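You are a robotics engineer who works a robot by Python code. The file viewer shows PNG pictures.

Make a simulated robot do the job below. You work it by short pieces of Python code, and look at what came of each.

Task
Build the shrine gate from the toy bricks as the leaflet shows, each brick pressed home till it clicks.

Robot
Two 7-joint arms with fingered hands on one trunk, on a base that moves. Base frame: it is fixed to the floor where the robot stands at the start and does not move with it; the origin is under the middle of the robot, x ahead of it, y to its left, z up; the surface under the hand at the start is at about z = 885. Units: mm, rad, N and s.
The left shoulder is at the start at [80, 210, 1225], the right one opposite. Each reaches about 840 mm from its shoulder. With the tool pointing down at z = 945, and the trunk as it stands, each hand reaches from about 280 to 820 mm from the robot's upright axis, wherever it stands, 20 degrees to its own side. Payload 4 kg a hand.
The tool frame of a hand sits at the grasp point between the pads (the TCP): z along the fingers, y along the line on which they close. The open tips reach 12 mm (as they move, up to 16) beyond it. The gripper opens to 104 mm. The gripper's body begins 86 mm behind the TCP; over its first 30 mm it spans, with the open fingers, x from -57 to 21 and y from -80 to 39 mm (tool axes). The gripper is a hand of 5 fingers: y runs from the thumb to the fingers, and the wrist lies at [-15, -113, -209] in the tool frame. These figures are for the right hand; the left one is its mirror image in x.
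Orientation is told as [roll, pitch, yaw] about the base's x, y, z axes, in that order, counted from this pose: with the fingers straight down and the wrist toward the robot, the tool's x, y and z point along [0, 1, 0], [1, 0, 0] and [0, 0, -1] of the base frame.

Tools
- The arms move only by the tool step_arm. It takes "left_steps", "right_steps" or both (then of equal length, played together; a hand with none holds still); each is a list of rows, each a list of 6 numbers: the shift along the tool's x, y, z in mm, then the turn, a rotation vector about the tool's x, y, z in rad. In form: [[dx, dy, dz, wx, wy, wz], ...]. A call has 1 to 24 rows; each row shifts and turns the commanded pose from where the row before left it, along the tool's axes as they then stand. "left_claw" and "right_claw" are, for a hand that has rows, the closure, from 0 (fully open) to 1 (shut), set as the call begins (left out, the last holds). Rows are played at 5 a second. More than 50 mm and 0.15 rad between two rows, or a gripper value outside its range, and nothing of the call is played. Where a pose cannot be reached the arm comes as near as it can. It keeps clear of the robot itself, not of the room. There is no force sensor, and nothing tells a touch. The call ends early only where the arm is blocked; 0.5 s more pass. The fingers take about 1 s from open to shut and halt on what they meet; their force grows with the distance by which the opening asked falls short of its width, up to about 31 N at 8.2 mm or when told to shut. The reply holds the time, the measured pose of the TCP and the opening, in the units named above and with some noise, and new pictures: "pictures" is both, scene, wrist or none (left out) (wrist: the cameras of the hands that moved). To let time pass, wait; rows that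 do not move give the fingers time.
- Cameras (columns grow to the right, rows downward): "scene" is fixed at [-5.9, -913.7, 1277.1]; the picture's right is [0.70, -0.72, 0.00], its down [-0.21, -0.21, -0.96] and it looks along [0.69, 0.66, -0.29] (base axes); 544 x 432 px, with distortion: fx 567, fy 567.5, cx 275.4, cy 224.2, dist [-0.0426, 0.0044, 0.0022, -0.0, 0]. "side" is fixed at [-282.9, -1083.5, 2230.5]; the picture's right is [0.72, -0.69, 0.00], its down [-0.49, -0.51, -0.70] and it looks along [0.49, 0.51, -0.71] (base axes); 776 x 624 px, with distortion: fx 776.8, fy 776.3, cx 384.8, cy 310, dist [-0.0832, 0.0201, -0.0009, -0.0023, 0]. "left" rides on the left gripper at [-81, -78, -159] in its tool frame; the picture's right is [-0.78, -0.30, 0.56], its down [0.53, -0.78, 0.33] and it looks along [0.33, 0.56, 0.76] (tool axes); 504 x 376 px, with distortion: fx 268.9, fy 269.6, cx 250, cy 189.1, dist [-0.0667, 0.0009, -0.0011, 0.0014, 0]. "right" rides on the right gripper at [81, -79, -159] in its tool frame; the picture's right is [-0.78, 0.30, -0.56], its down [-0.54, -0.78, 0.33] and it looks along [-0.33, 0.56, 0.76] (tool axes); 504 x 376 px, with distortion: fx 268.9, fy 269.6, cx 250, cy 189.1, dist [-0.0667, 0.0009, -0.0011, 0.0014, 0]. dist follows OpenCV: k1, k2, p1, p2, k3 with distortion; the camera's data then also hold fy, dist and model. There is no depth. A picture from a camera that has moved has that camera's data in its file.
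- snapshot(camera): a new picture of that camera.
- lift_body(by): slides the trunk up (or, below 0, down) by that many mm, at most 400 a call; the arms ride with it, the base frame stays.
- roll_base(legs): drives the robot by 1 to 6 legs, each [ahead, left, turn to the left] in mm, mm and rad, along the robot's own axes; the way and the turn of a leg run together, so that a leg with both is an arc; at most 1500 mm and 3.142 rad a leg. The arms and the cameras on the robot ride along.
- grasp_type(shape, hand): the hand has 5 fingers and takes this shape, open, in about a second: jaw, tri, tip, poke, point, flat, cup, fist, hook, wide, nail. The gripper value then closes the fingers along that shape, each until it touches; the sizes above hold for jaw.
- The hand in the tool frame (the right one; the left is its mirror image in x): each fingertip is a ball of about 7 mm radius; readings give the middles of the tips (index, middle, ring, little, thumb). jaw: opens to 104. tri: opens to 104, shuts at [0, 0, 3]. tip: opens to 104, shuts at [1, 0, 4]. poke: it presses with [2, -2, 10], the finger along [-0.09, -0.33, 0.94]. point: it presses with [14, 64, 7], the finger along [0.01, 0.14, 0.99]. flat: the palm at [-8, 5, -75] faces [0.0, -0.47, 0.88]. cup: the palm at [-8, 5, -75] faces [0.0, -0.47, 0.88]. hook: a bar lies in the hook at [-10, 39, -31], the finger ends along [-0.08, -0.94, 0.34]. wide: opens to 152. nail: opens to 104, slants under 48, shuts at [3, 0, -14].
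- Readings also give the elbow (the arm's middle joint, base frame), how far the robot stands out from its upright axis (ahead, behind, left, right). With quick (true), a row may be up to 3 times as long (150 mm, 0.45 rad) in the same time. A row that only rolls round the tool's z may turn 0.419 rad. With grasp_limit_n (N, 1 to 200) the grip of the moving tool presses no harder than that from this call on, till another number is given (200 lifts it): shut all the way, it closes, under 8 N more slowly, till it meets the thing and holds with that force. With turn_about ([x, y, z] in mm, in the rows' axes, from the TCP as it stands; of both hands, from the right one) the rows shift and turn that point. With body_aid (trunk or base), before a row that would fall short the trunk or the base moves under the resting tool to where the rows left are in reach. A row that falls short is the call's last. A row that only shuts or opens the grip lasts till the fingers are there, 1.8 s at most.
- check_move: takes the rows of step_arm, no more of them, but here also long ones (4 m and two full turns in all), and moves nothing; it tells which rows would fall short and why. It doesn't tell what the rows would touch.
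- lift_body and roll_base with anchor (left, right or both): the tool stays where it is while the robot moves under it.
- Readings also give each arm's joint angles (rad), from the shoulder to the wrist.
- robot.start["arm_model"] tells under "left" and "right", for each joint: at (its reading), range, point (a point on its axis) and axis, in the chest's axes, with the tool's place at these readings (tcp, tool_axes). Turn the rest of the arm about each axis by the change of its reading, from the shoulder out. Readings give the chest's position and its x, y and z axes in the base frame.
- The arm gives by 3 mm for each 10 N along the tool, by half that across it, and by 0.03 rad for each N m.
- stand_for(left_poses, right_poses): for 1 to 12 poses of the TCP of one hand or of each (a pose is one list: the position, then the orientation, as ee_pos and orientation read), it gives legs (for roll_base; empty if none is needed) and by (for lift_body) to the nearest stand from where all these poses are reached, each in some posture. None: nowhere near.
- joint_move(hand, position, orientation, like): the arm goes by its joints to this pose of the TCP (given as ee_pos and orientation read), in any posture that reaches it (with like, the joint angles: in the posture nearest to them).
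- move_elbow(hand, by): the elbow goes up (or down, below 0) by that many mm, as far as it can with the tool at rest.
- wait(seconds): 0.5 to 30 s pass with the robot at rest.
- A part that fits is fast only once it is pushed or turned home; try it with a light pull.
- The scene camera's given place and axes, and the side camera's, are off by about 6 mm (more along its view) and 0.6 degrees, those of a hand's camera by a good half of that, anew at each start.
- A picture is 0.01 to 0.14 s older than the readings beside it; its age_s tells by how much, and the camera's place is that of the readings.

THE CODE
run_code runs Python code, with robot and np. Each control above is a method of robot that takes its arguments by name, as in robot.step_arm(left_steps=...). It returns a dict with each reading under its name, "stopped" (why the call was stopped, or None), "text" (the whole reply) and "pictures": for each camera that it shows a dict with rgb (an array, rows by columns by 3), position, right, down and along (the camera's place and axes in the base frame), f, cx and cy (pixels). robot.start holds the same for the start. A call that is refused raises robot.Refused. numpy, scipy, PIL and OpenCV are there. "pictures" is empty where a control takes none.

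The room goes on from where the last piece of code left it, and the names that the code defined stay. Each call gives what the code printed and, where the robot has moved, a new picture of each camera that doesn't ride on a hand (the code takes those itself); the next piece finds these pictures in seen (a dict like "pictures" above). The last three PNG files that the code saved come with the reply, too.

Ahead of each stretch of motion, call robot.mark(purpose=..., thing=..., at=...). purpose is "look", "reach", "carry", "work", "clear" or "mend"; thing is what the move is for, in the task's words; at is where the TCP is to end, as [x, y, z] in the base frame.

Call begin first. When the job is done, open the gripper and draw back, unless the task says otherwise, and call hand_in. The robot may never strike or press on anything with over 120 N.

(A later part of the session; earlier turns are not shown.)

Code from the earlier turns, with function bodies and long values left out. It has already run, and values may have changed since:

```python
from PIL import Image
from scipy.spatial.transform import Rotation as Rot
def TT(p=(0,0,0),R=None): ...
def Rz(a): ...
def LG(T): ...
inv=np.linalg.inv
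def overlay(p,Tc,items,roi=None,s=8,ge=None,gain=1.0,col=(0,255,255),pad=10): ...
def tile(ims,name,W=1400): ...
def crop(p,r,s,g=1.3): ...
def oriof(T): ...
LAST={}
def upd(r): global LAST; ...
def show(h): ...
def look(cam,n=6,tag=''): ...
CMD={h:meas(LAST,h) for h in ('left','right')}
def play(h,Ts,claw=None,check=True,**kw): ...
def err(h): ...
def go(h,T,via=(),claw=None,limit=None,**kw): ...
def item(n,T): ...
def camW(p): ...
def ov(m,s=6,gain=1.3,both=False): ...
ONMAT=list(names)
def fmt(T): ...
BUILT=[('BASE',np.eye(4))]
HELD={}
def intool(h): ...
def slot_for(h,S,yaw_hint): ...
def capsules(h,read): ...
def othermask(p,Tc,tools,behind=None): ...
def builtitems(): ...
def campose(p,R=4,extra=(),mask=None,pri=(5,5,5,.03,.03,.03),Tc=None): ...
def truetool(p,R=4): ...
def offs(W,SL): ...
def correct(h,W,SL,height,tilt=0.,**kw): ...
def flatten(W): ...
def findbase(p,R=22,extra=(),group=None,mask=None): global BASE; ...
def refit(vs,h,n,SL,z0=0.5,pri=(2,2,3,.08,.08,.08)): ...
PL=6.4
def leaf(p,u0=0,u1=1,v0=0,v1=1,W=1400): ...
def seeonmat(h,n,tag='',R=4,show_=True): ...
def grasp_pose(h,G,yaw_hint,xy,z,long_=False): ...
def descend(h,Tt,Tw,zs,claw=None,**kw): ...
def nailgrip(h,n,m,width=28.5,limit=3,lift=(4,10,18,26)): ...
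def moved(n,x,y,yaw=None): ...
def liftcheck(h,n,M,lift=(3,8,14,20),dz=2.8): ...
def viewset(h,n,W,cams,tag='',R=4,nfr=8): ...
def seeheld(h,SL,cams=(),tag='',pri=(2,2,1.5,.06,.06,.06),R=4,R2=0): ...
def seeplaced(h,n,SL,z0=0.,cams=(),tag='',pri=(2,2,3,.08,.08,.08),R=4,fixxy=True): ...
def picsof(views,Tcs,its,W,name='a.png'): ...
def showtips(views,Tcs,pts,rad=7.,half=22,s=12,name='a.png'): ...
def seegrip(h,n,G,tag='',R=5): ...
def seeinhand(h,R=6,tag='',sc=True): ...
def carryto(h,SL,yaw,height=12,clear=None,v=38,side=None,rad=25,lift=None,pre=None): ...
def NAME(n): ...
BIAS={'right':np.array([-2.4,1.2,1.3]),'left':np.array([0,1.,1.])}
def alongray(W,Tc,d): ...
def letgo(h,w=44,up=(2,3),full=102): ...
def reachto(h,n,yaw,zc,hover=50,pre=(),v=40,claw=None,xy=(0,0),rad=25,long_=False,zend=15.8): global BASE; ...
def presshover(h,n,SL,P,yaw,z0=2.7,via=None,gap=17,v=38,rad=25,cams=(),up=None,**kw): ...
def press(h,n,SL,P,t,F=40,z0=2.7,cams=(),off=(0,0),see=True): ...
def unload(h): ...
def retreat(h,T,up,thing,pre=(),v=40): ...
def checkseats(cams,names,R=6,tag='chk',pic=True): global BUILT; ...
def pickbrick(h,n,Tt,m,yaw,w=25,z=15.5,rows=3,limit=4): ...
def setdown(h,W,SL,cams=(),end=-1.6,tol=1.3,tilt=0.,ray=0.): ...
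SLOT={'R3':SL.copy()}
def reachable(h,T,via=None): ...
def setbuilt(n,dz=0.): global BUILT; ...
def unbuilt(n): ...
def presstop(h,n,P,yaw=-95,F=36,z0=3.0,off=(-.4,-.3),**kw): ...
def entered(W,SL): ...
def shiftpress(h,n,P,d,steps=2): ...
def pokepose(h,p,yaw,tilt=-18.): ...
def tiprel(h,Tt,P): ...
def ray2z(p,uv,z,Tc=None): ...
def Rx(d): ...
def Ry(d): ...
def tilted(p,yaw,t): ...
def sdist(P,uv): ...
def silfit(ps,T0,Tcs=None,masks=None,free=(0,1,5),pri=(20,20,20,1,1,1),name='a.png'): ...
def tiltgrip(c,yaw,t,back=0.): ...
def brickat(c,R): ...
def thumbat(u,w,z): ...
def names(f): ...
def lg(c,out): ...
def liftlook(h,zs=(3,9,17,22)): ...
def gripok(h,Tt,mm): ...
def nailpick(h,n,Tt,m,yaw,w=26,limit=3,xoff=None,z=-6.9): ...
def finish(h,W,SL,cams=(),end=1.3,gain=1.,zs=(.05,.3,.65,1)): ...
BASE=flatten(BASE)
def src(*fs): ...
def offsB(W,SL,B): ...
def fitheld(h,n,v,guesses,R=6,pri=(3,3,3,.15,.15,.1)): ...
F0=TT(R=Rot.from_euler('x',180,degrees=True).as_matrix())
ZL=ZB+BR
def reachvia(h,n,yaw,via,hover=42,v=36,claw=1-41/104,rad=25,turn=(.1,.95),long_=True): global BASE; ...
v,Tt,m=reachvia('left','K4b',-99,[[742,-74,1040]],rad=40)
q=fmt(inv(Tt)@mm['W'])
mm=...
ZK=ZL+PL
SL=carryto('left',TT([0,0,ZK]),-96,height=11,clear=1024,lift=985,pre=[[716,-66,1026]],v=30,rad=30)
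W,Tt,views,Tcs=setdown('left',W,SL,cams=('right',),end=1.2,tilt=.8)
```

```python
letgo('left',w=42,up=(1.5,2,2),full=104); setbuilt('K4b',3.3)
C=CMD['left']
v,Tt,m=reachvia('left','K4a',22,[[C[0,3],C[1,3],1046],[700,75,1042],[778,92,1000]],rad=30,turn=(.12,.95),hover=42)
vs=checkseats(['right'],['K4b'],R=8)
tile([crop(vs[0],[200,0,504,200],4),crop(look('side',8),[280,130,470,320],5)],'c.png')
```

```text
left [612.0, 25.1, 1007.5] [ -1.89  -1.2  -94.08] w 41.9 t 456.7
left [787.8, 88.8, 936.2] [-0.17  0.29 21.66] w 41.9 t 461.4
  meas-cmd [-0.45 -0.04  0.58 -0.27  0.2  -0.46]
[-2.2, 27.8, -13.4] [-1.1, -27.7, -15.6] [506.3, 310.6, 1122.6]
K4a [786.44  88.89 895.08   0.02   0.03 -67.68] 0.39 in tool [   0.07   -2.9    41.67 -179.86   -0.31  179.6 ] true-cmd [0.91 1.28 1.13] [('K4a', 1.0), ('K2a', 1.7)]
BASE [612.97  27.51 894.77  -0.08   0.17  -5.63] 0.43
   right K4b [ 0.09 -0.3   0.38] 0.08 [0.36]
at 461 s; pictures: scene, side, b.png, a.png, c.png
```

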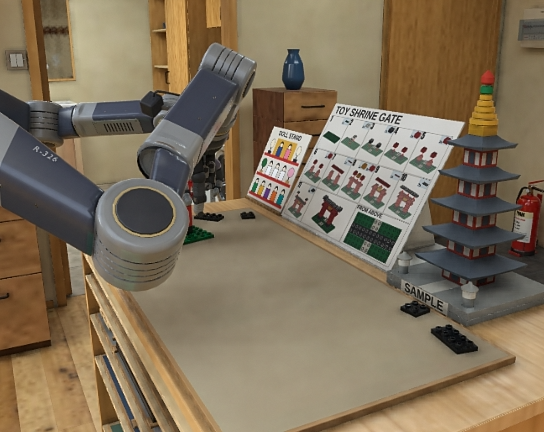

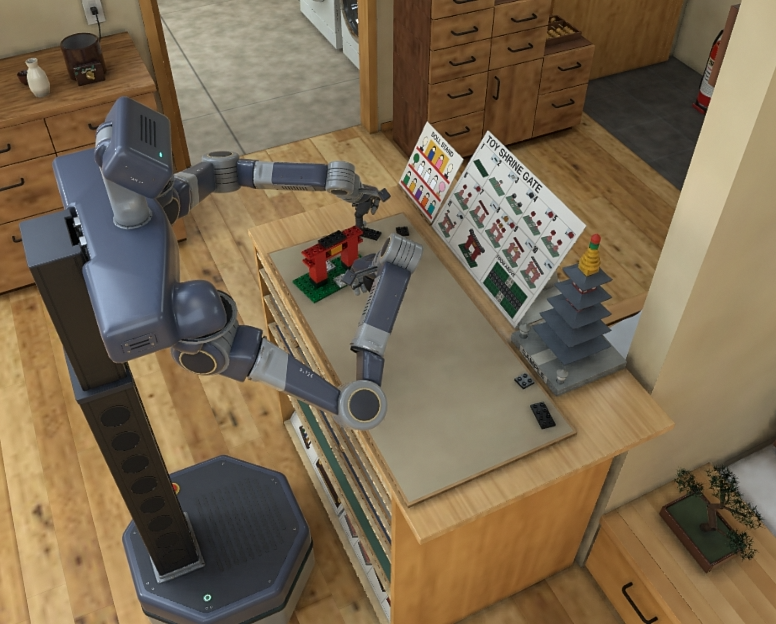

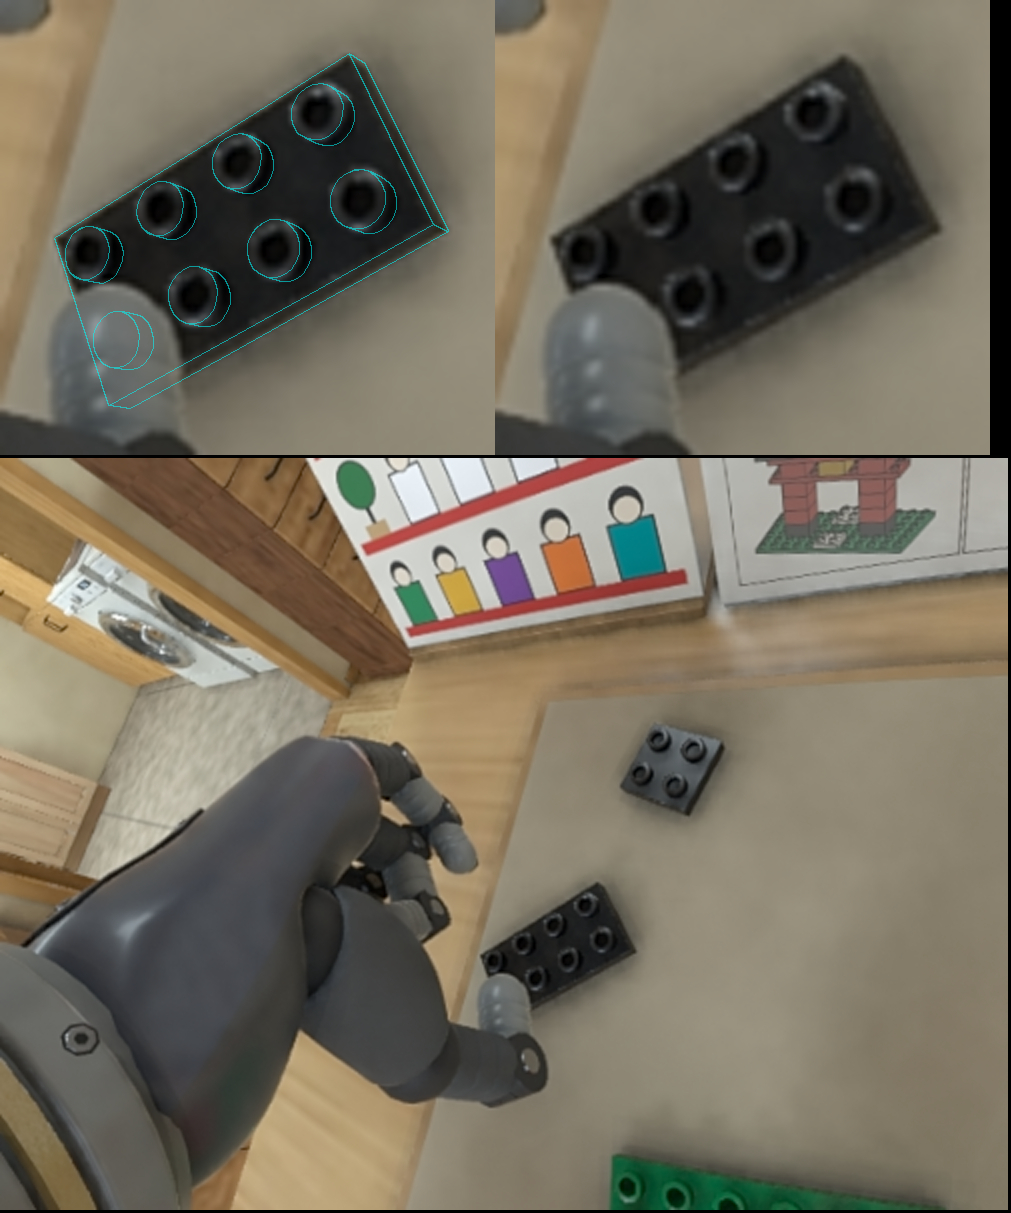

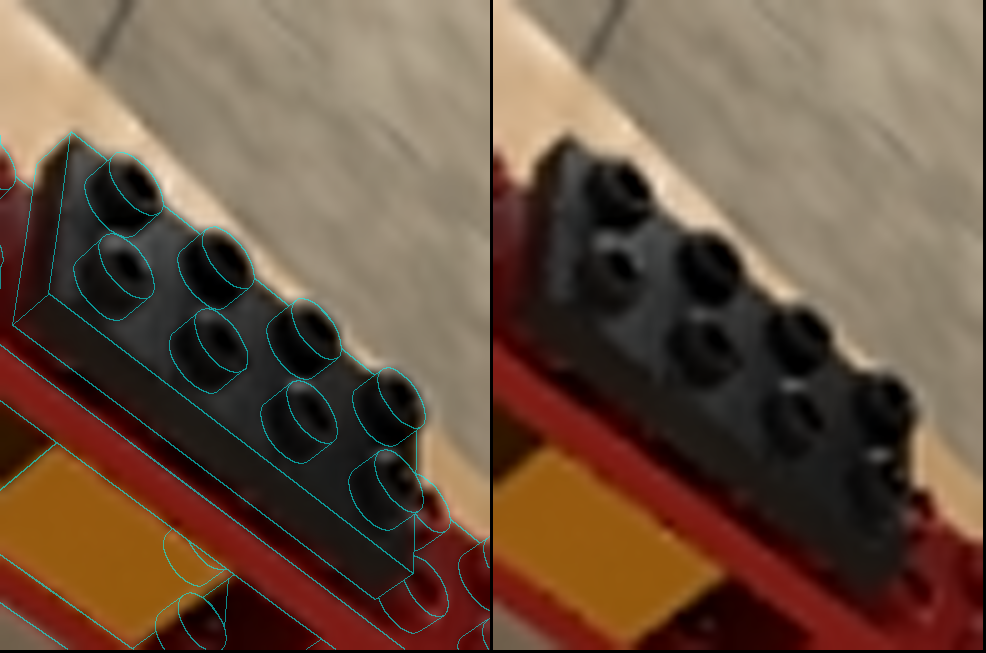

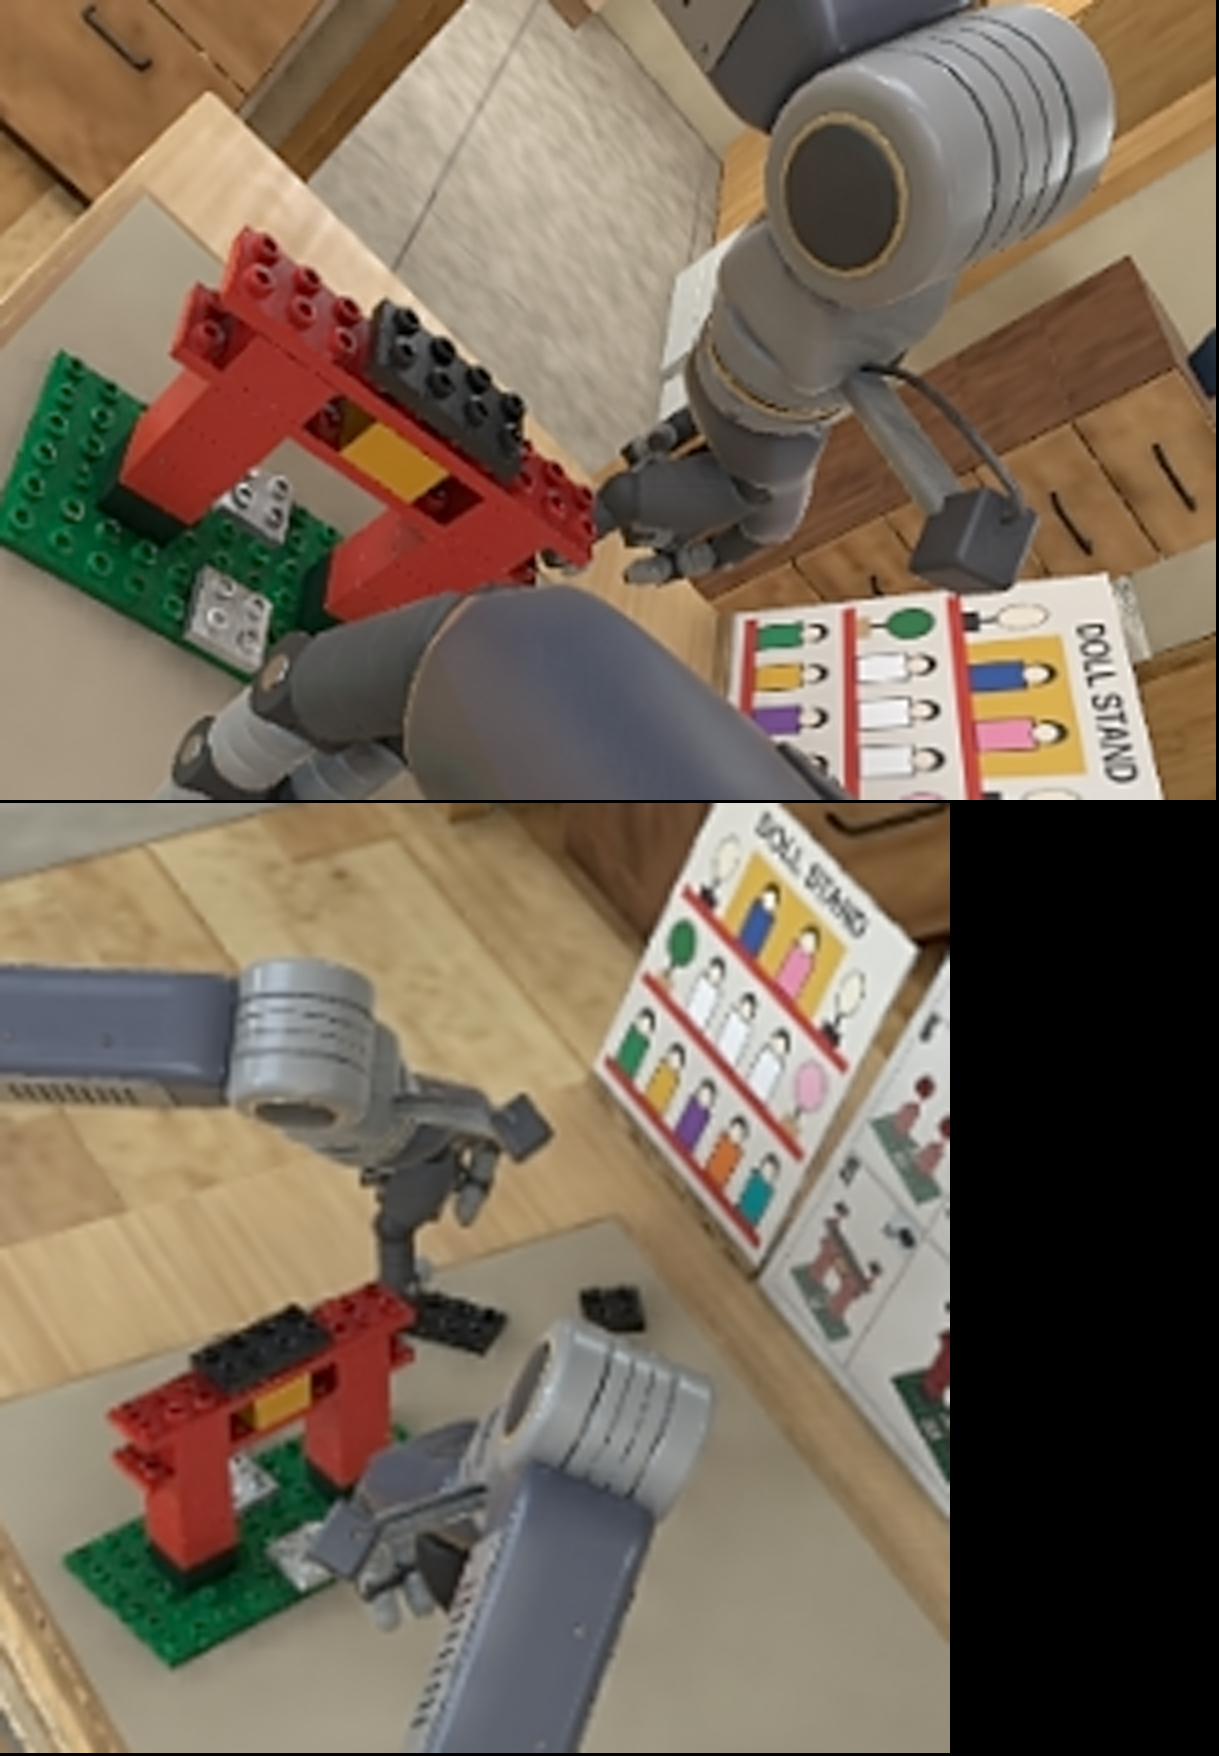

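```python
vr=vs[0]; s=look('side',8)
its=[item(n,TT([0,0,49])@BASE@L) for n,L in BUILT if n in('L1','K4b','R7','L2')]
o1,_=overlay(vr,camW(vr),its,roi=[280,0,504,170],s=4)
o2,_=overlay(s,camW(s),its,roi=[290,150,410,270],s=6)
tile([o1,o2],'a.png')
```

```text
at 461 s; pictures: a.png
```

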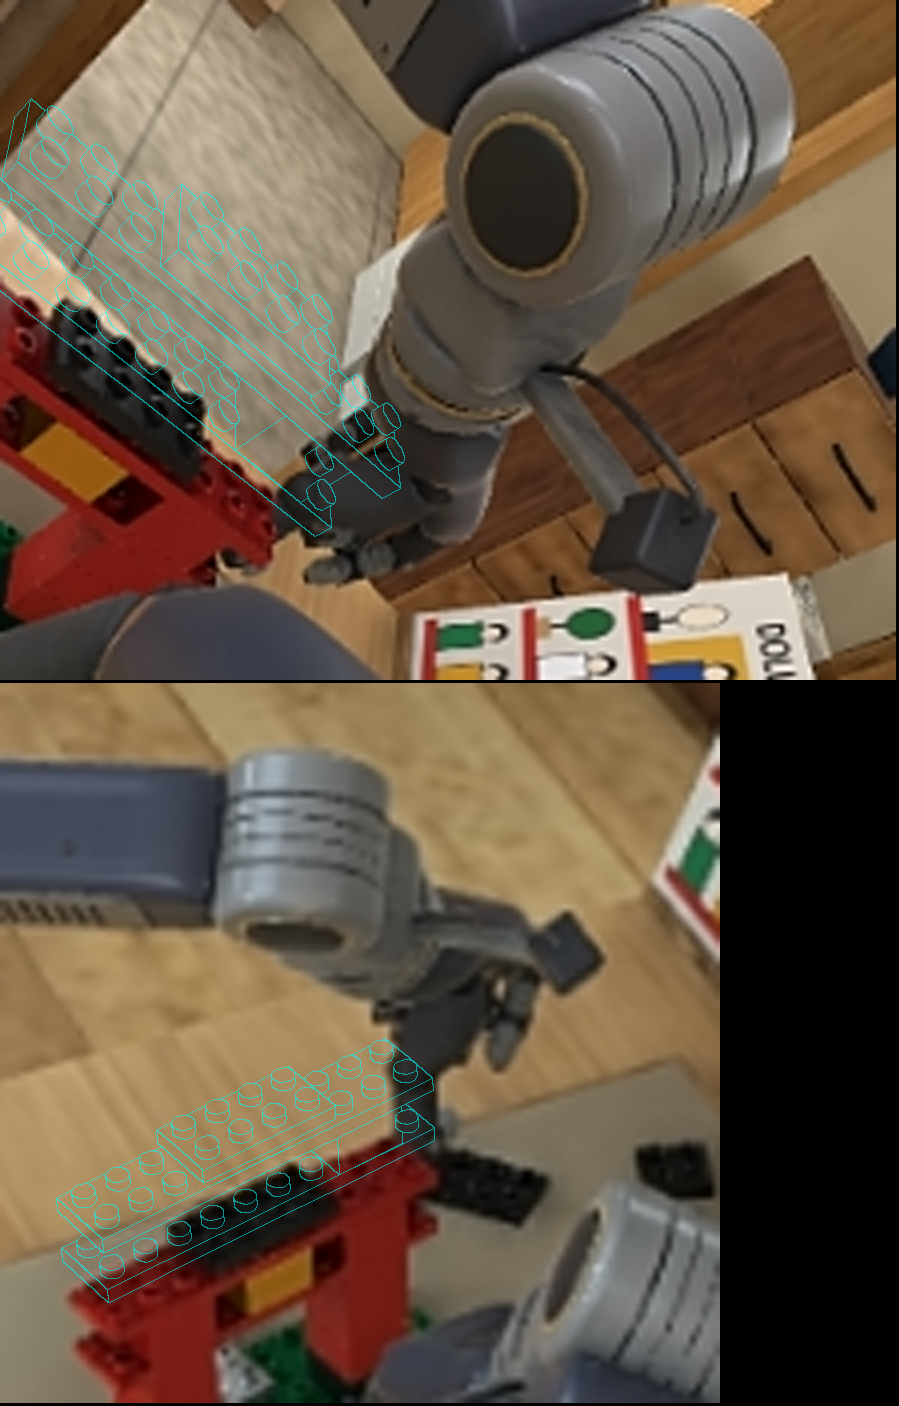

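```python
v,Tt,mm=nailpick('left','K4a',Tt,m,22,xoff=-0.6)
q=fmt(inv(Tt)@mm['W']); print(q)
if 25<LAST['left_grip_width']<32 and abs(q[0]+1)<2.5:
    robot.mark(purpose='carry',thing=NAME('K4a'),at=[677.,21.,1012.])
    v,Tt,mm=liftcheck('left','K4a',HELD['left'][1],lift=(2,5,10,16,21),dz=1.5)
```

```text
left [785.2, 89.5, 889.1] [ 0.23  0.   22.4 ] w 42.1 t 462.8
[-2.2, 27.8, -13.4] [-1.1, -27.7, -15.6] [-0.47  1.19  2.04 -0.09  0.09 -0.11]
left [784.9, 89.4, 889.2] [ 0.23  0.06 22.4 ] w 26.9 t 464.5
  tips [[-1.4, 20.4, -14.2], [9.2, -4.7, -53.4]] [-1.8, -22.6, -14.8] err [-0.77  1.09  2.14 -0.12  0.15 -0.11]
held [  -0.4    -0.69   -5.48 -178.86   -0.59 -179.22] 0.47 [0.13 0.15 0.23] moved [ 0.44 -0.76 -0.03  1.04  0.82 -0.55]
[  -0.4    -0.69   -5.48 -178.86   -0.59 -179.22]
left [784.6, 89.0, 909.3] [ 0.23  0.06 22.4 ] w 26.0 t 466.0
[-2.4, 19.9, -13.3] [-1.8, -22.6, -14.8]
held [ -0.58  -0.93  -2.86 177.29  -8.59 179.1 ] 0.67 [0.16 0.19 0.33]
at 466 s; pictures: scene, side, a.png
```

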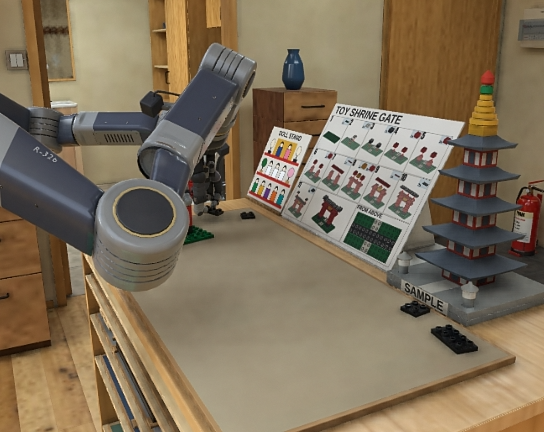

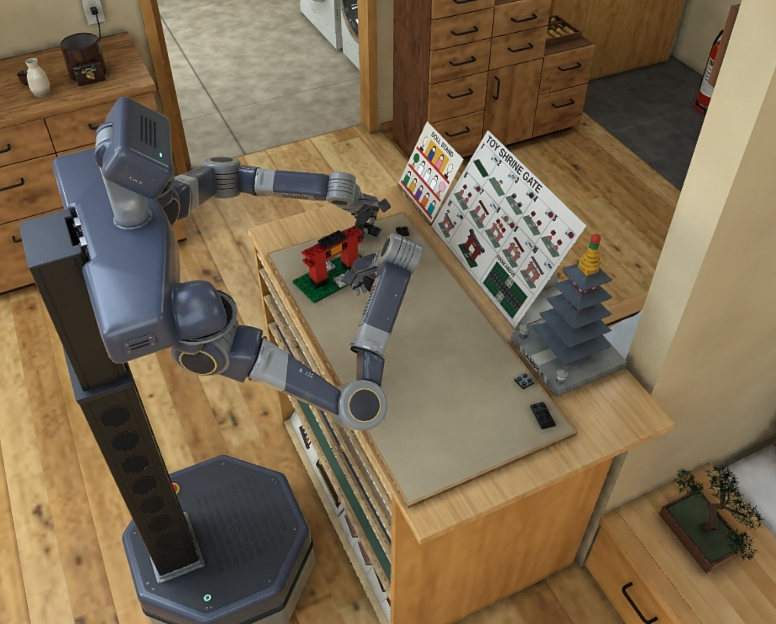

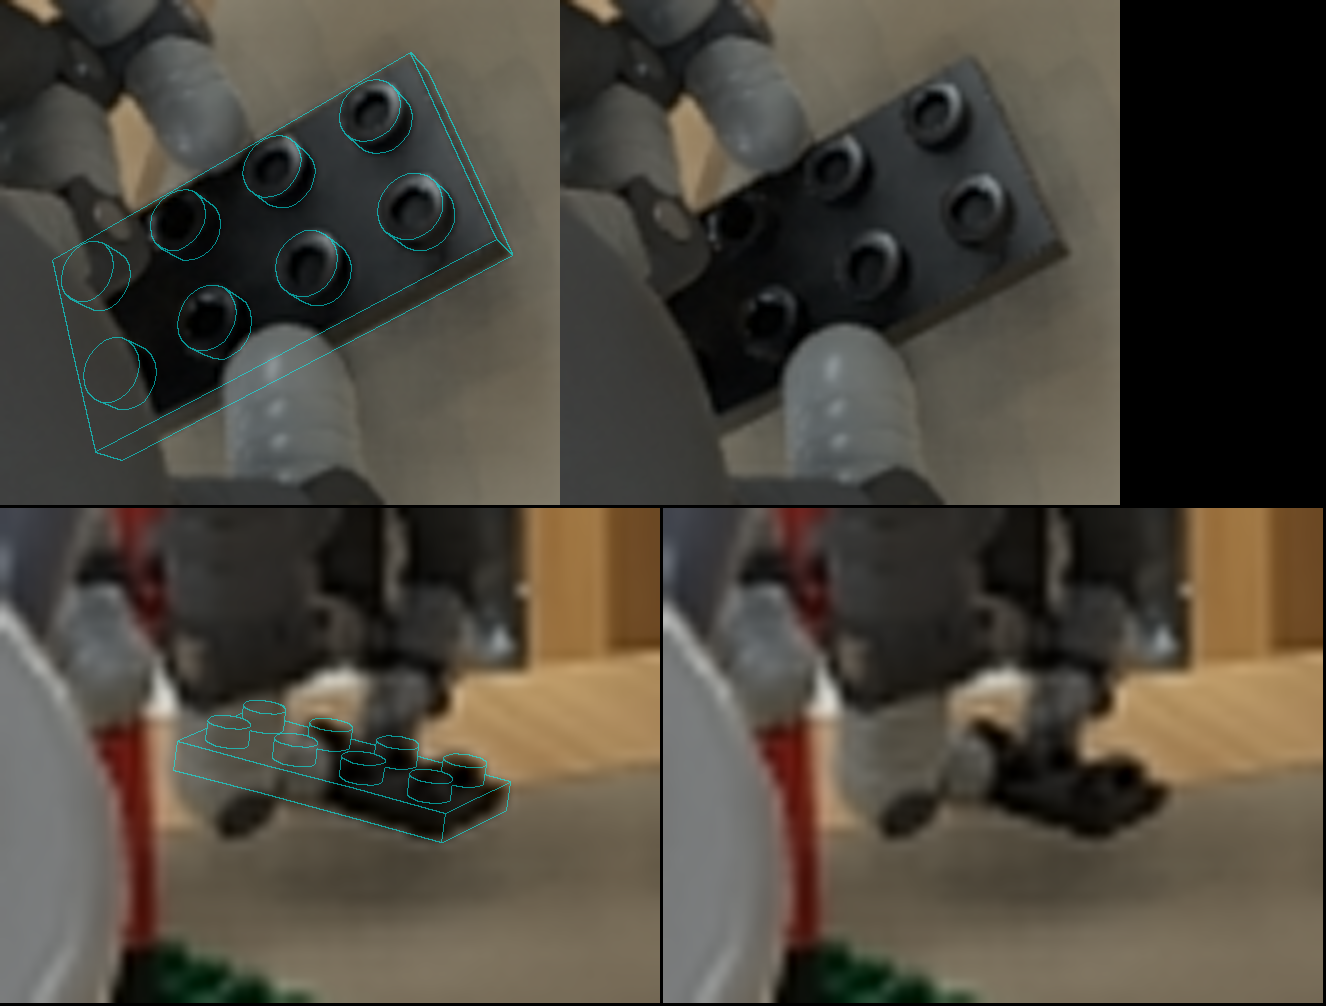

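```python
v=look('left',10,tag='K4alift')
Fz=TT(R=Rz(np.pi))
gs=[TT([-.6,-1,-9],Rot.from_euler('y',a,degrees=True).as_matrix())@TT([0,0,6])@F0@Fz for a in(5,9,13)]
Tt,mm=fitheld('left','K4a',v,gs,R=3)
HELD['left']=['K4a',mm['M']]; print(fmt(intool('left')))
Image.fromarray(ov(mm,6,both=True)).save('a.png')
```

```text
[ -0.56  -0.96  -2.9  177.36  -8.75 179.02] 0.67
[ -0.6   -1.02  -3.02 177.34  -8.82 178.96] 0.67
[ -0.66  -1.02  -3.05 177.31  -8.58 179.12] 0.67
[ -0.56  -0.96  -2.9  177.36  -8.75 179.02]
at 466 s; pictures: a.png
```

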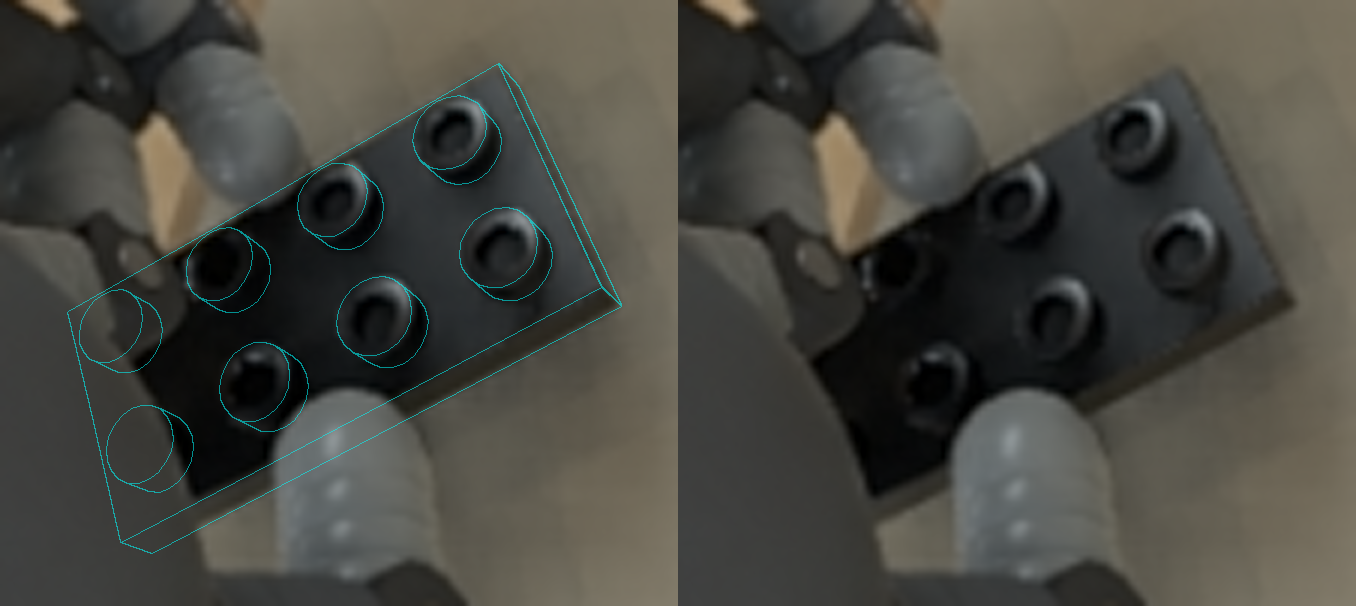

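```python
def carrylevel(h,SL,yaw,d,via,v=30,rad=30,turn=(.03,.9),w=.13):
    n=HELD[h][0]
    if n in ONMAT: ONMAT.remove(n)
    SL=SL@slot_for(h,BASE@SL,yaw); T=BASE@TT(d)@SL@inv(intool(h)); T[:3,3]-=BIAS[h]
    robot.mark(purpose='carry',thing=NAME(n),at=[float(T[0,3]),float(T[1,3]),float(T[2,3]-d[2]+3)])
    print(T[:3,3].round(1),np.degrees(oriof(T)).round(1))
    r=go(h,T,via=list(via)+[[T[0,3],T[1,3],T[2,3]+9]],v=v,rad=rad,turn=turn,w=w); print(r[h+'_fingertips'][0],r[h+'_fingertips'][4],r[h+'_elbow']); return SL
SL=carrylevel('left',TT([64,0,ZK]),-96,[3,0,15],[[783,84,1000],[748,52,1036]])
W,Tt,views,Tcs=seeheld('left',SL,cams=('right',),tag='K4ah',R2=5,pri=(2,2,1.5,.1,.1,.06))
```

```text
[ 681.3   19.8 1020.9] [ -8.7  -2.8 -96.6]
left [682.8, 20.1, 1021.2] [ -9.    -2.81 -96.6 ] w 26.6 t 470.5
  meas-cmd [ 1.46  0.27  0.31  0.02  0.29 -0.01]
[-2.2, 20.0, -14.7] [-1.8, -22.6, -14.8] [509.9, 315.2, 1139.6]
predicted [ 5.03  0.36 14.27 -0.23  0.4   0.11] basefit [0.4, 0.43]
seen [  5.79   1.07  14.9   -1.15 -10.85   0.13] [0.06 0.06 0.1 ] [0.45, 0.39] in tool [  0.07  -1.65  -3.68 178.13 -19.99 179.6 ]
true-cmd [0.34 0.15 0.77]
at 471 s; pictures: scene, side, a.png
```

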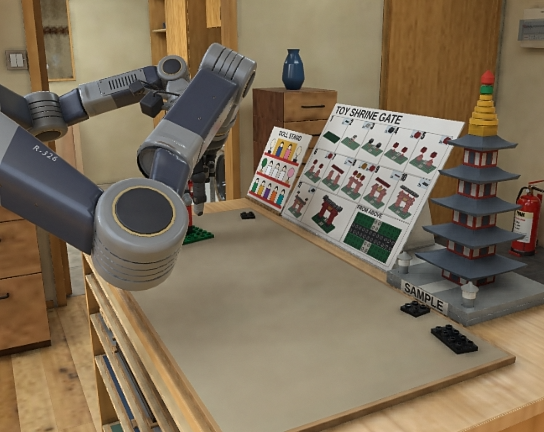

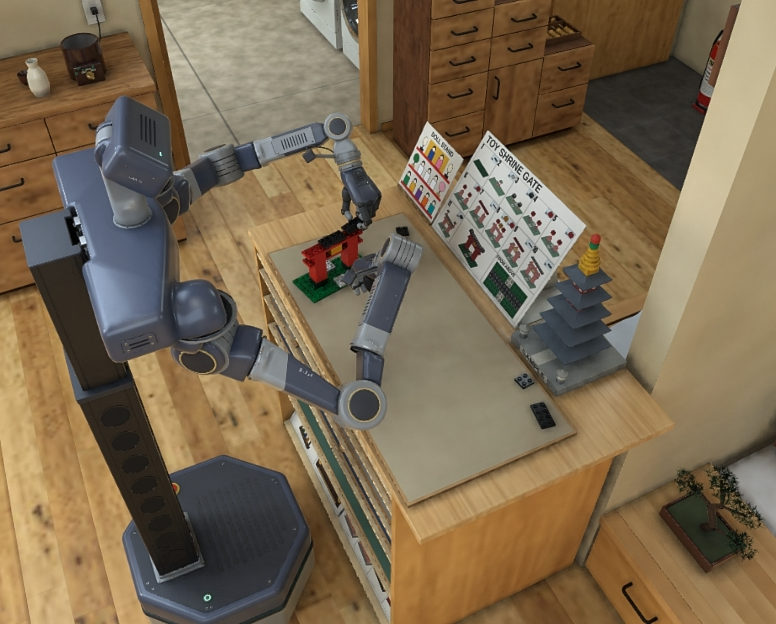

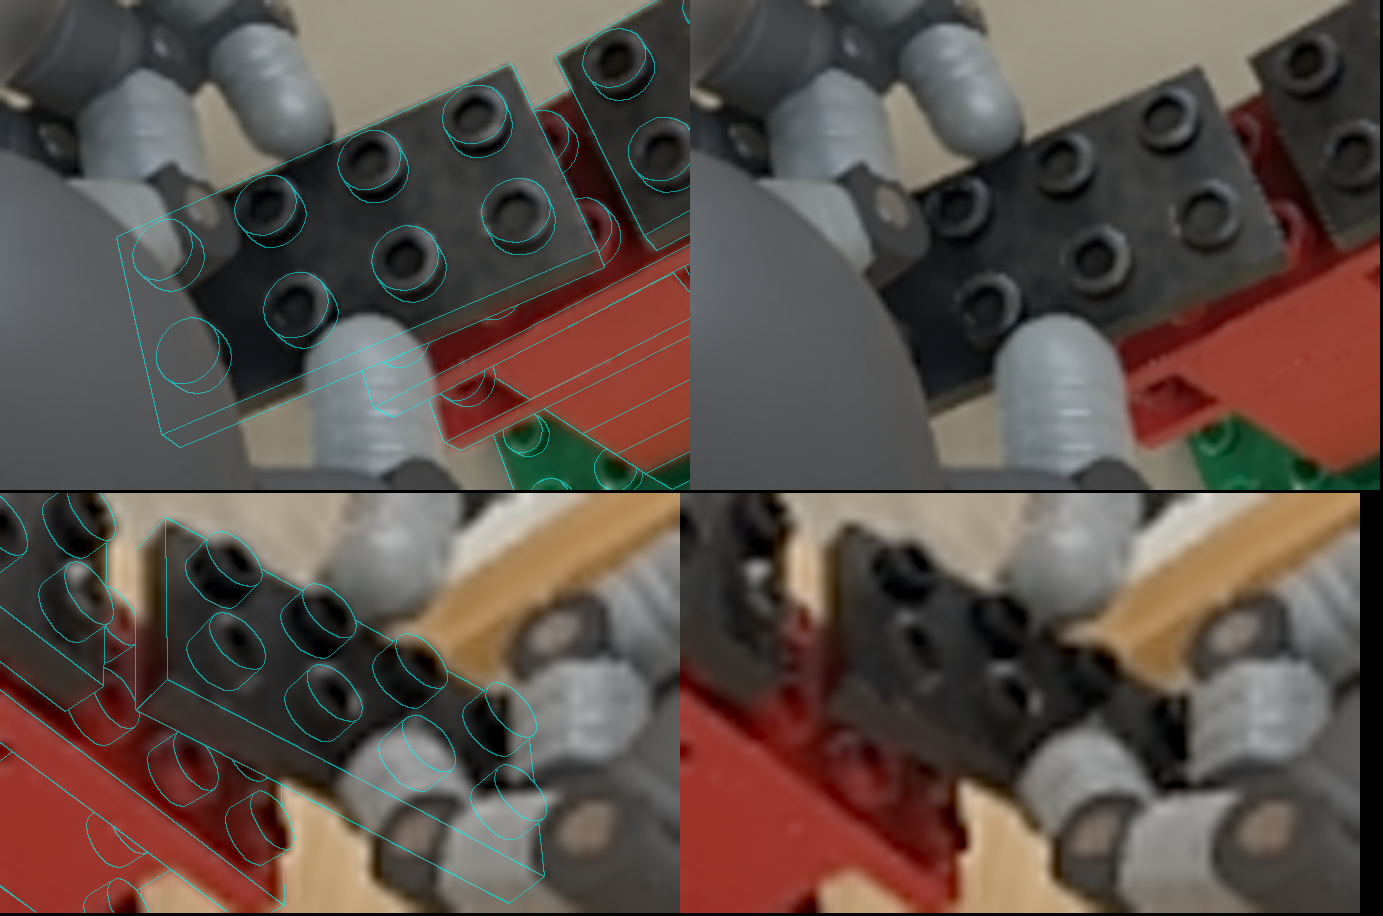

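```python
def shiftto(h,W,SL,d,zs,tilt=0.):
    """move the hand so that the held piece's foot centre comes to offset d from its seat; sideways first"""
    Tn=correct(h,W,TT([d[0],d[1],0])@SL,d[2],tilt); dz=offs(W,SL)[2]-d[2]
    r=play(h,[TT(Tn[:3,3]+[0,0,z*dz],Tn[:3,:3]) for z in zs]); show(h); print(r[h+'_fingertips'][0],r[h+'_fingertips'][4],err(h)); return r
shiftto('left',W,SL,[2.4,0,11.4],(.7,.25,0))
W,Tt,views,Tcs=seeheld('left',SL,cams=('right',),tag='K4ah2',R2=3,pri=(2,2,1.5,.1,.1,.06))
```

```text
left [678.4, 19.1, 1018.7] [ -9.    -2.81 -96.6 ] w 26.6 t 471.4
[-2.2, 20.0, -14.7] [-1.8, -22.6, -14.8] [0.54 0.01 1.32 0.02 0.29 0.  ]
predicted [  1.71  -0.06  11.43  -1.1  -10.83   0.11] basefit [0.39, 0.42]
seen [  1.79  -0.18  11.25  -1.4  -11.22   0.33] [0.05 0.06 0.09] [0.42, 0.43] in tool [  0.18  -1.54  -3.5  178.46 -20.39 179.38]
true-cmd [-0.36  0.16  0.8 ]
at 471 s; pictures: scene, side, a.png
```

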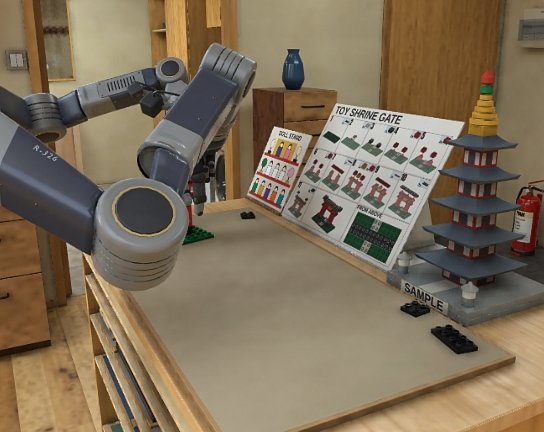

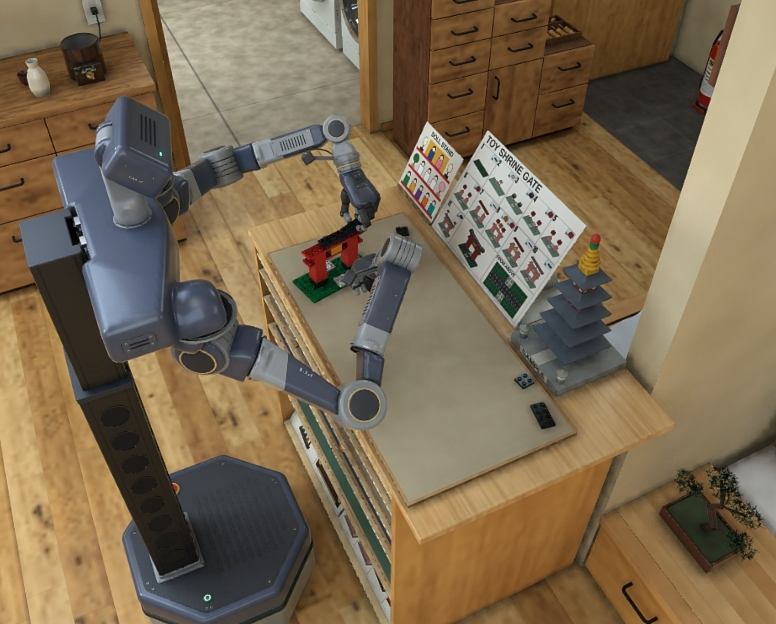

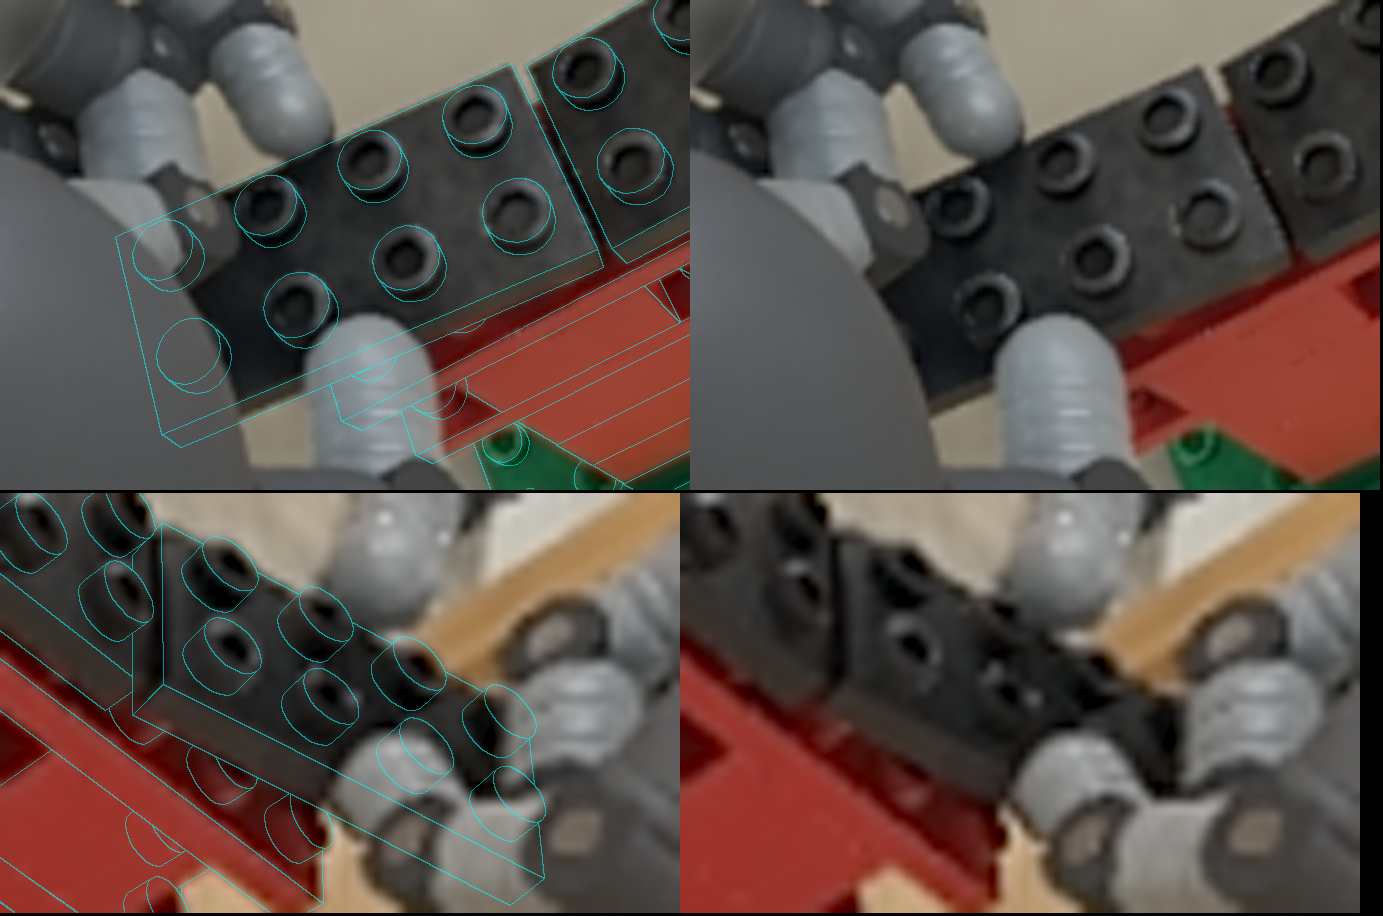

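```python
shiftto('left',W,SL,[1.4,0,1.8],(.88,.66,.42,.2,0))
W,Tt,views,Tcs=seeplaced('left','K4a',SL,z0=3.3,cams=('right',),tag='K4aset'); print('in tool',fmt(inv(Tt)@W))
SLOT['K4a']=SL.copy(); ok=entered(W,SL)
```

```text
left [678.2, 21.4, 1010.4] [ -8.88  -2.81 -96.6 ] w 26.6 t 472.9
[-2.2, 20.0, -14.7] [-1.8, -22.6, -14.8] [0.72 2.09 2.46 0.   0.18 0.21]
seen [ 0.27  0.5   2.88 -0.86  1.06 -0.08] [0.06 0.05 0.08] [0.32, 0.37] basefit [0.43, 0.41]
   left [ 2.14 -0.91  1.23] 0.05 [0.34]
   right [3.15 0.01 0.76] 0.12 [0.36]
true-cmd [-0.12  1.08  2.09]
in tool [ -1.03  -1.07  -3.08 177.55  -8.06 179.32]
entered
at 473 s; pictures: scene, side, a.png
```

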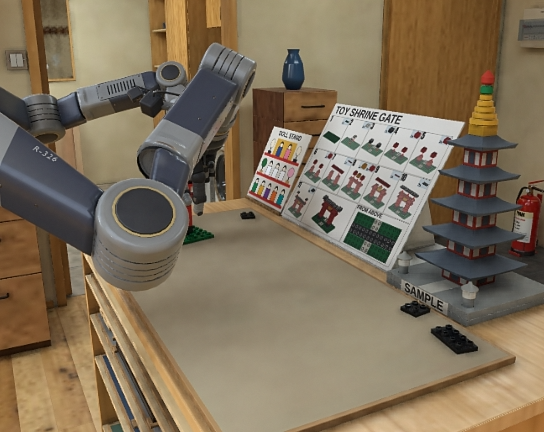

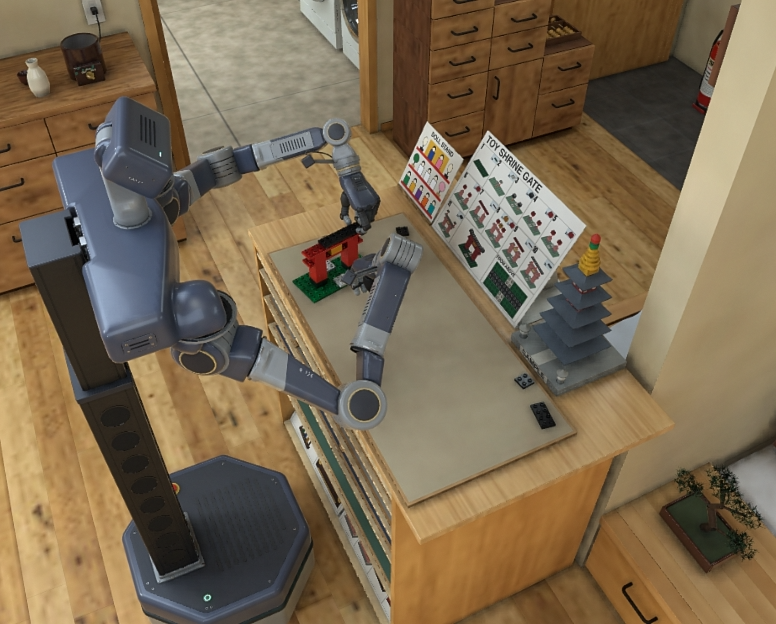

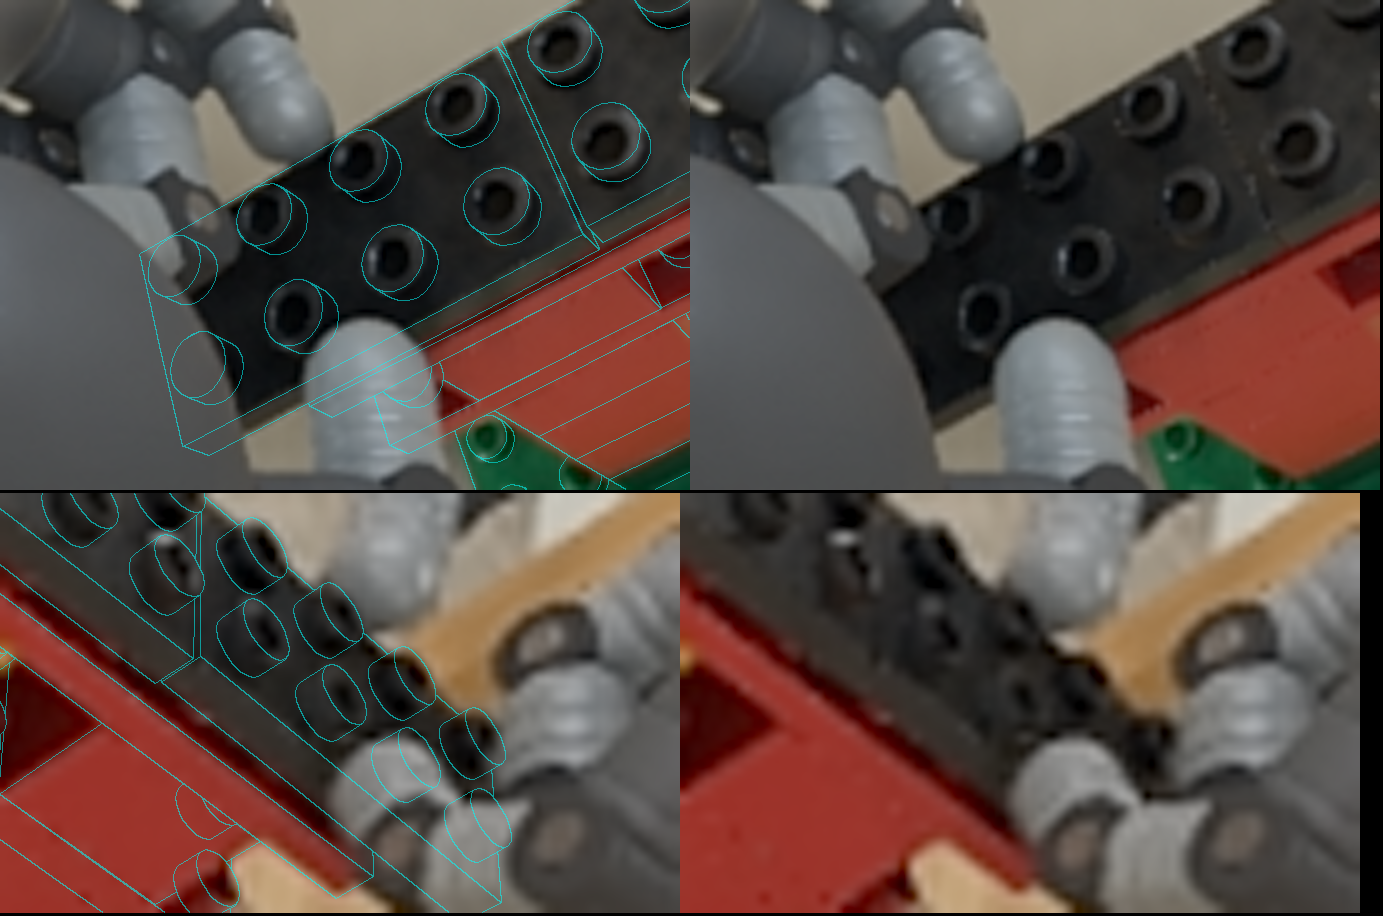

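```python
letgo('left',w=42,up=(1.5,2,2),full=104); setbuilt('K4a',3.2)
C=CMD['left']
T=pokepose('left',(BASE@[58,0,ZK+PL+46,1])[:3],-95,tilt=-12)
r=go('left',T,via=[[C[0,3],C[1,3],1045]],v=22,rad=15,turn=(.3,1))
robot.mark(purpose='reach',thing=NAME('K4a'),at=[float(x) for x in (BASE@[56,0,ZK+PL+10,1])[:3]])
upd(robot.grasp_type(shape='poke',hand='left')); show('left')
findbase(look('right'),R=8)
unbuilt('K4a')
P=[56,0,ZK+PL+4.0]
W,Tt,t,views,Tcs=presshover('left','K4a',SLOT['K4a'],P,-95,z0=3.2,via=[],v=16,cams=('right',),claw=1.,limit=4)
```

```text
left [676.2, 19.5, 1011.6] [ -9.    -2.81 -96.6 ] w 40.9 t 474.0
left [672.8, 22.4, 1068.0] [ -0.11 -12.15 -95.11] w 41.1 t 475.3
  meas-cmd [ 0.14 -0.17  2.44 -0.14  0.12 -0.13]
left [672.1, 24.2, 1066.8] [ -0.23 -12.15 -95.11] w 0.1 t 476.9
BASE [613.04  27.69 894.86  -0.13   0.17  -5.67] 0.41
left [673.1, 24.2, 1043.3] [ -0.29 -18.28 -95.17] w 0.1 t 477.8
  meas-cmd [ 0.64  1.    1.15 -0.25  0.3  -0.26]
[-2.2, 0.6, 3.1] [466.9, 347.4, 1092.2]
seen [ 0.06 -0.08  3.11 -0.55  0.41 -0.22] [0.07 0.06 0.06] [0.38, 0.34] basefit [0.38, 0.42]
   left [ 3.23 -0.32  0.14] 0.05 [0.38]
   right [ 3.03 -0.72  0.61] 0.08 [0.33]
true-cmd [-0.36  0.28  1.26]
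tip rel [ 1.29  0.4  19.98]
at 478 s; pictures: scene, side, a.png
```

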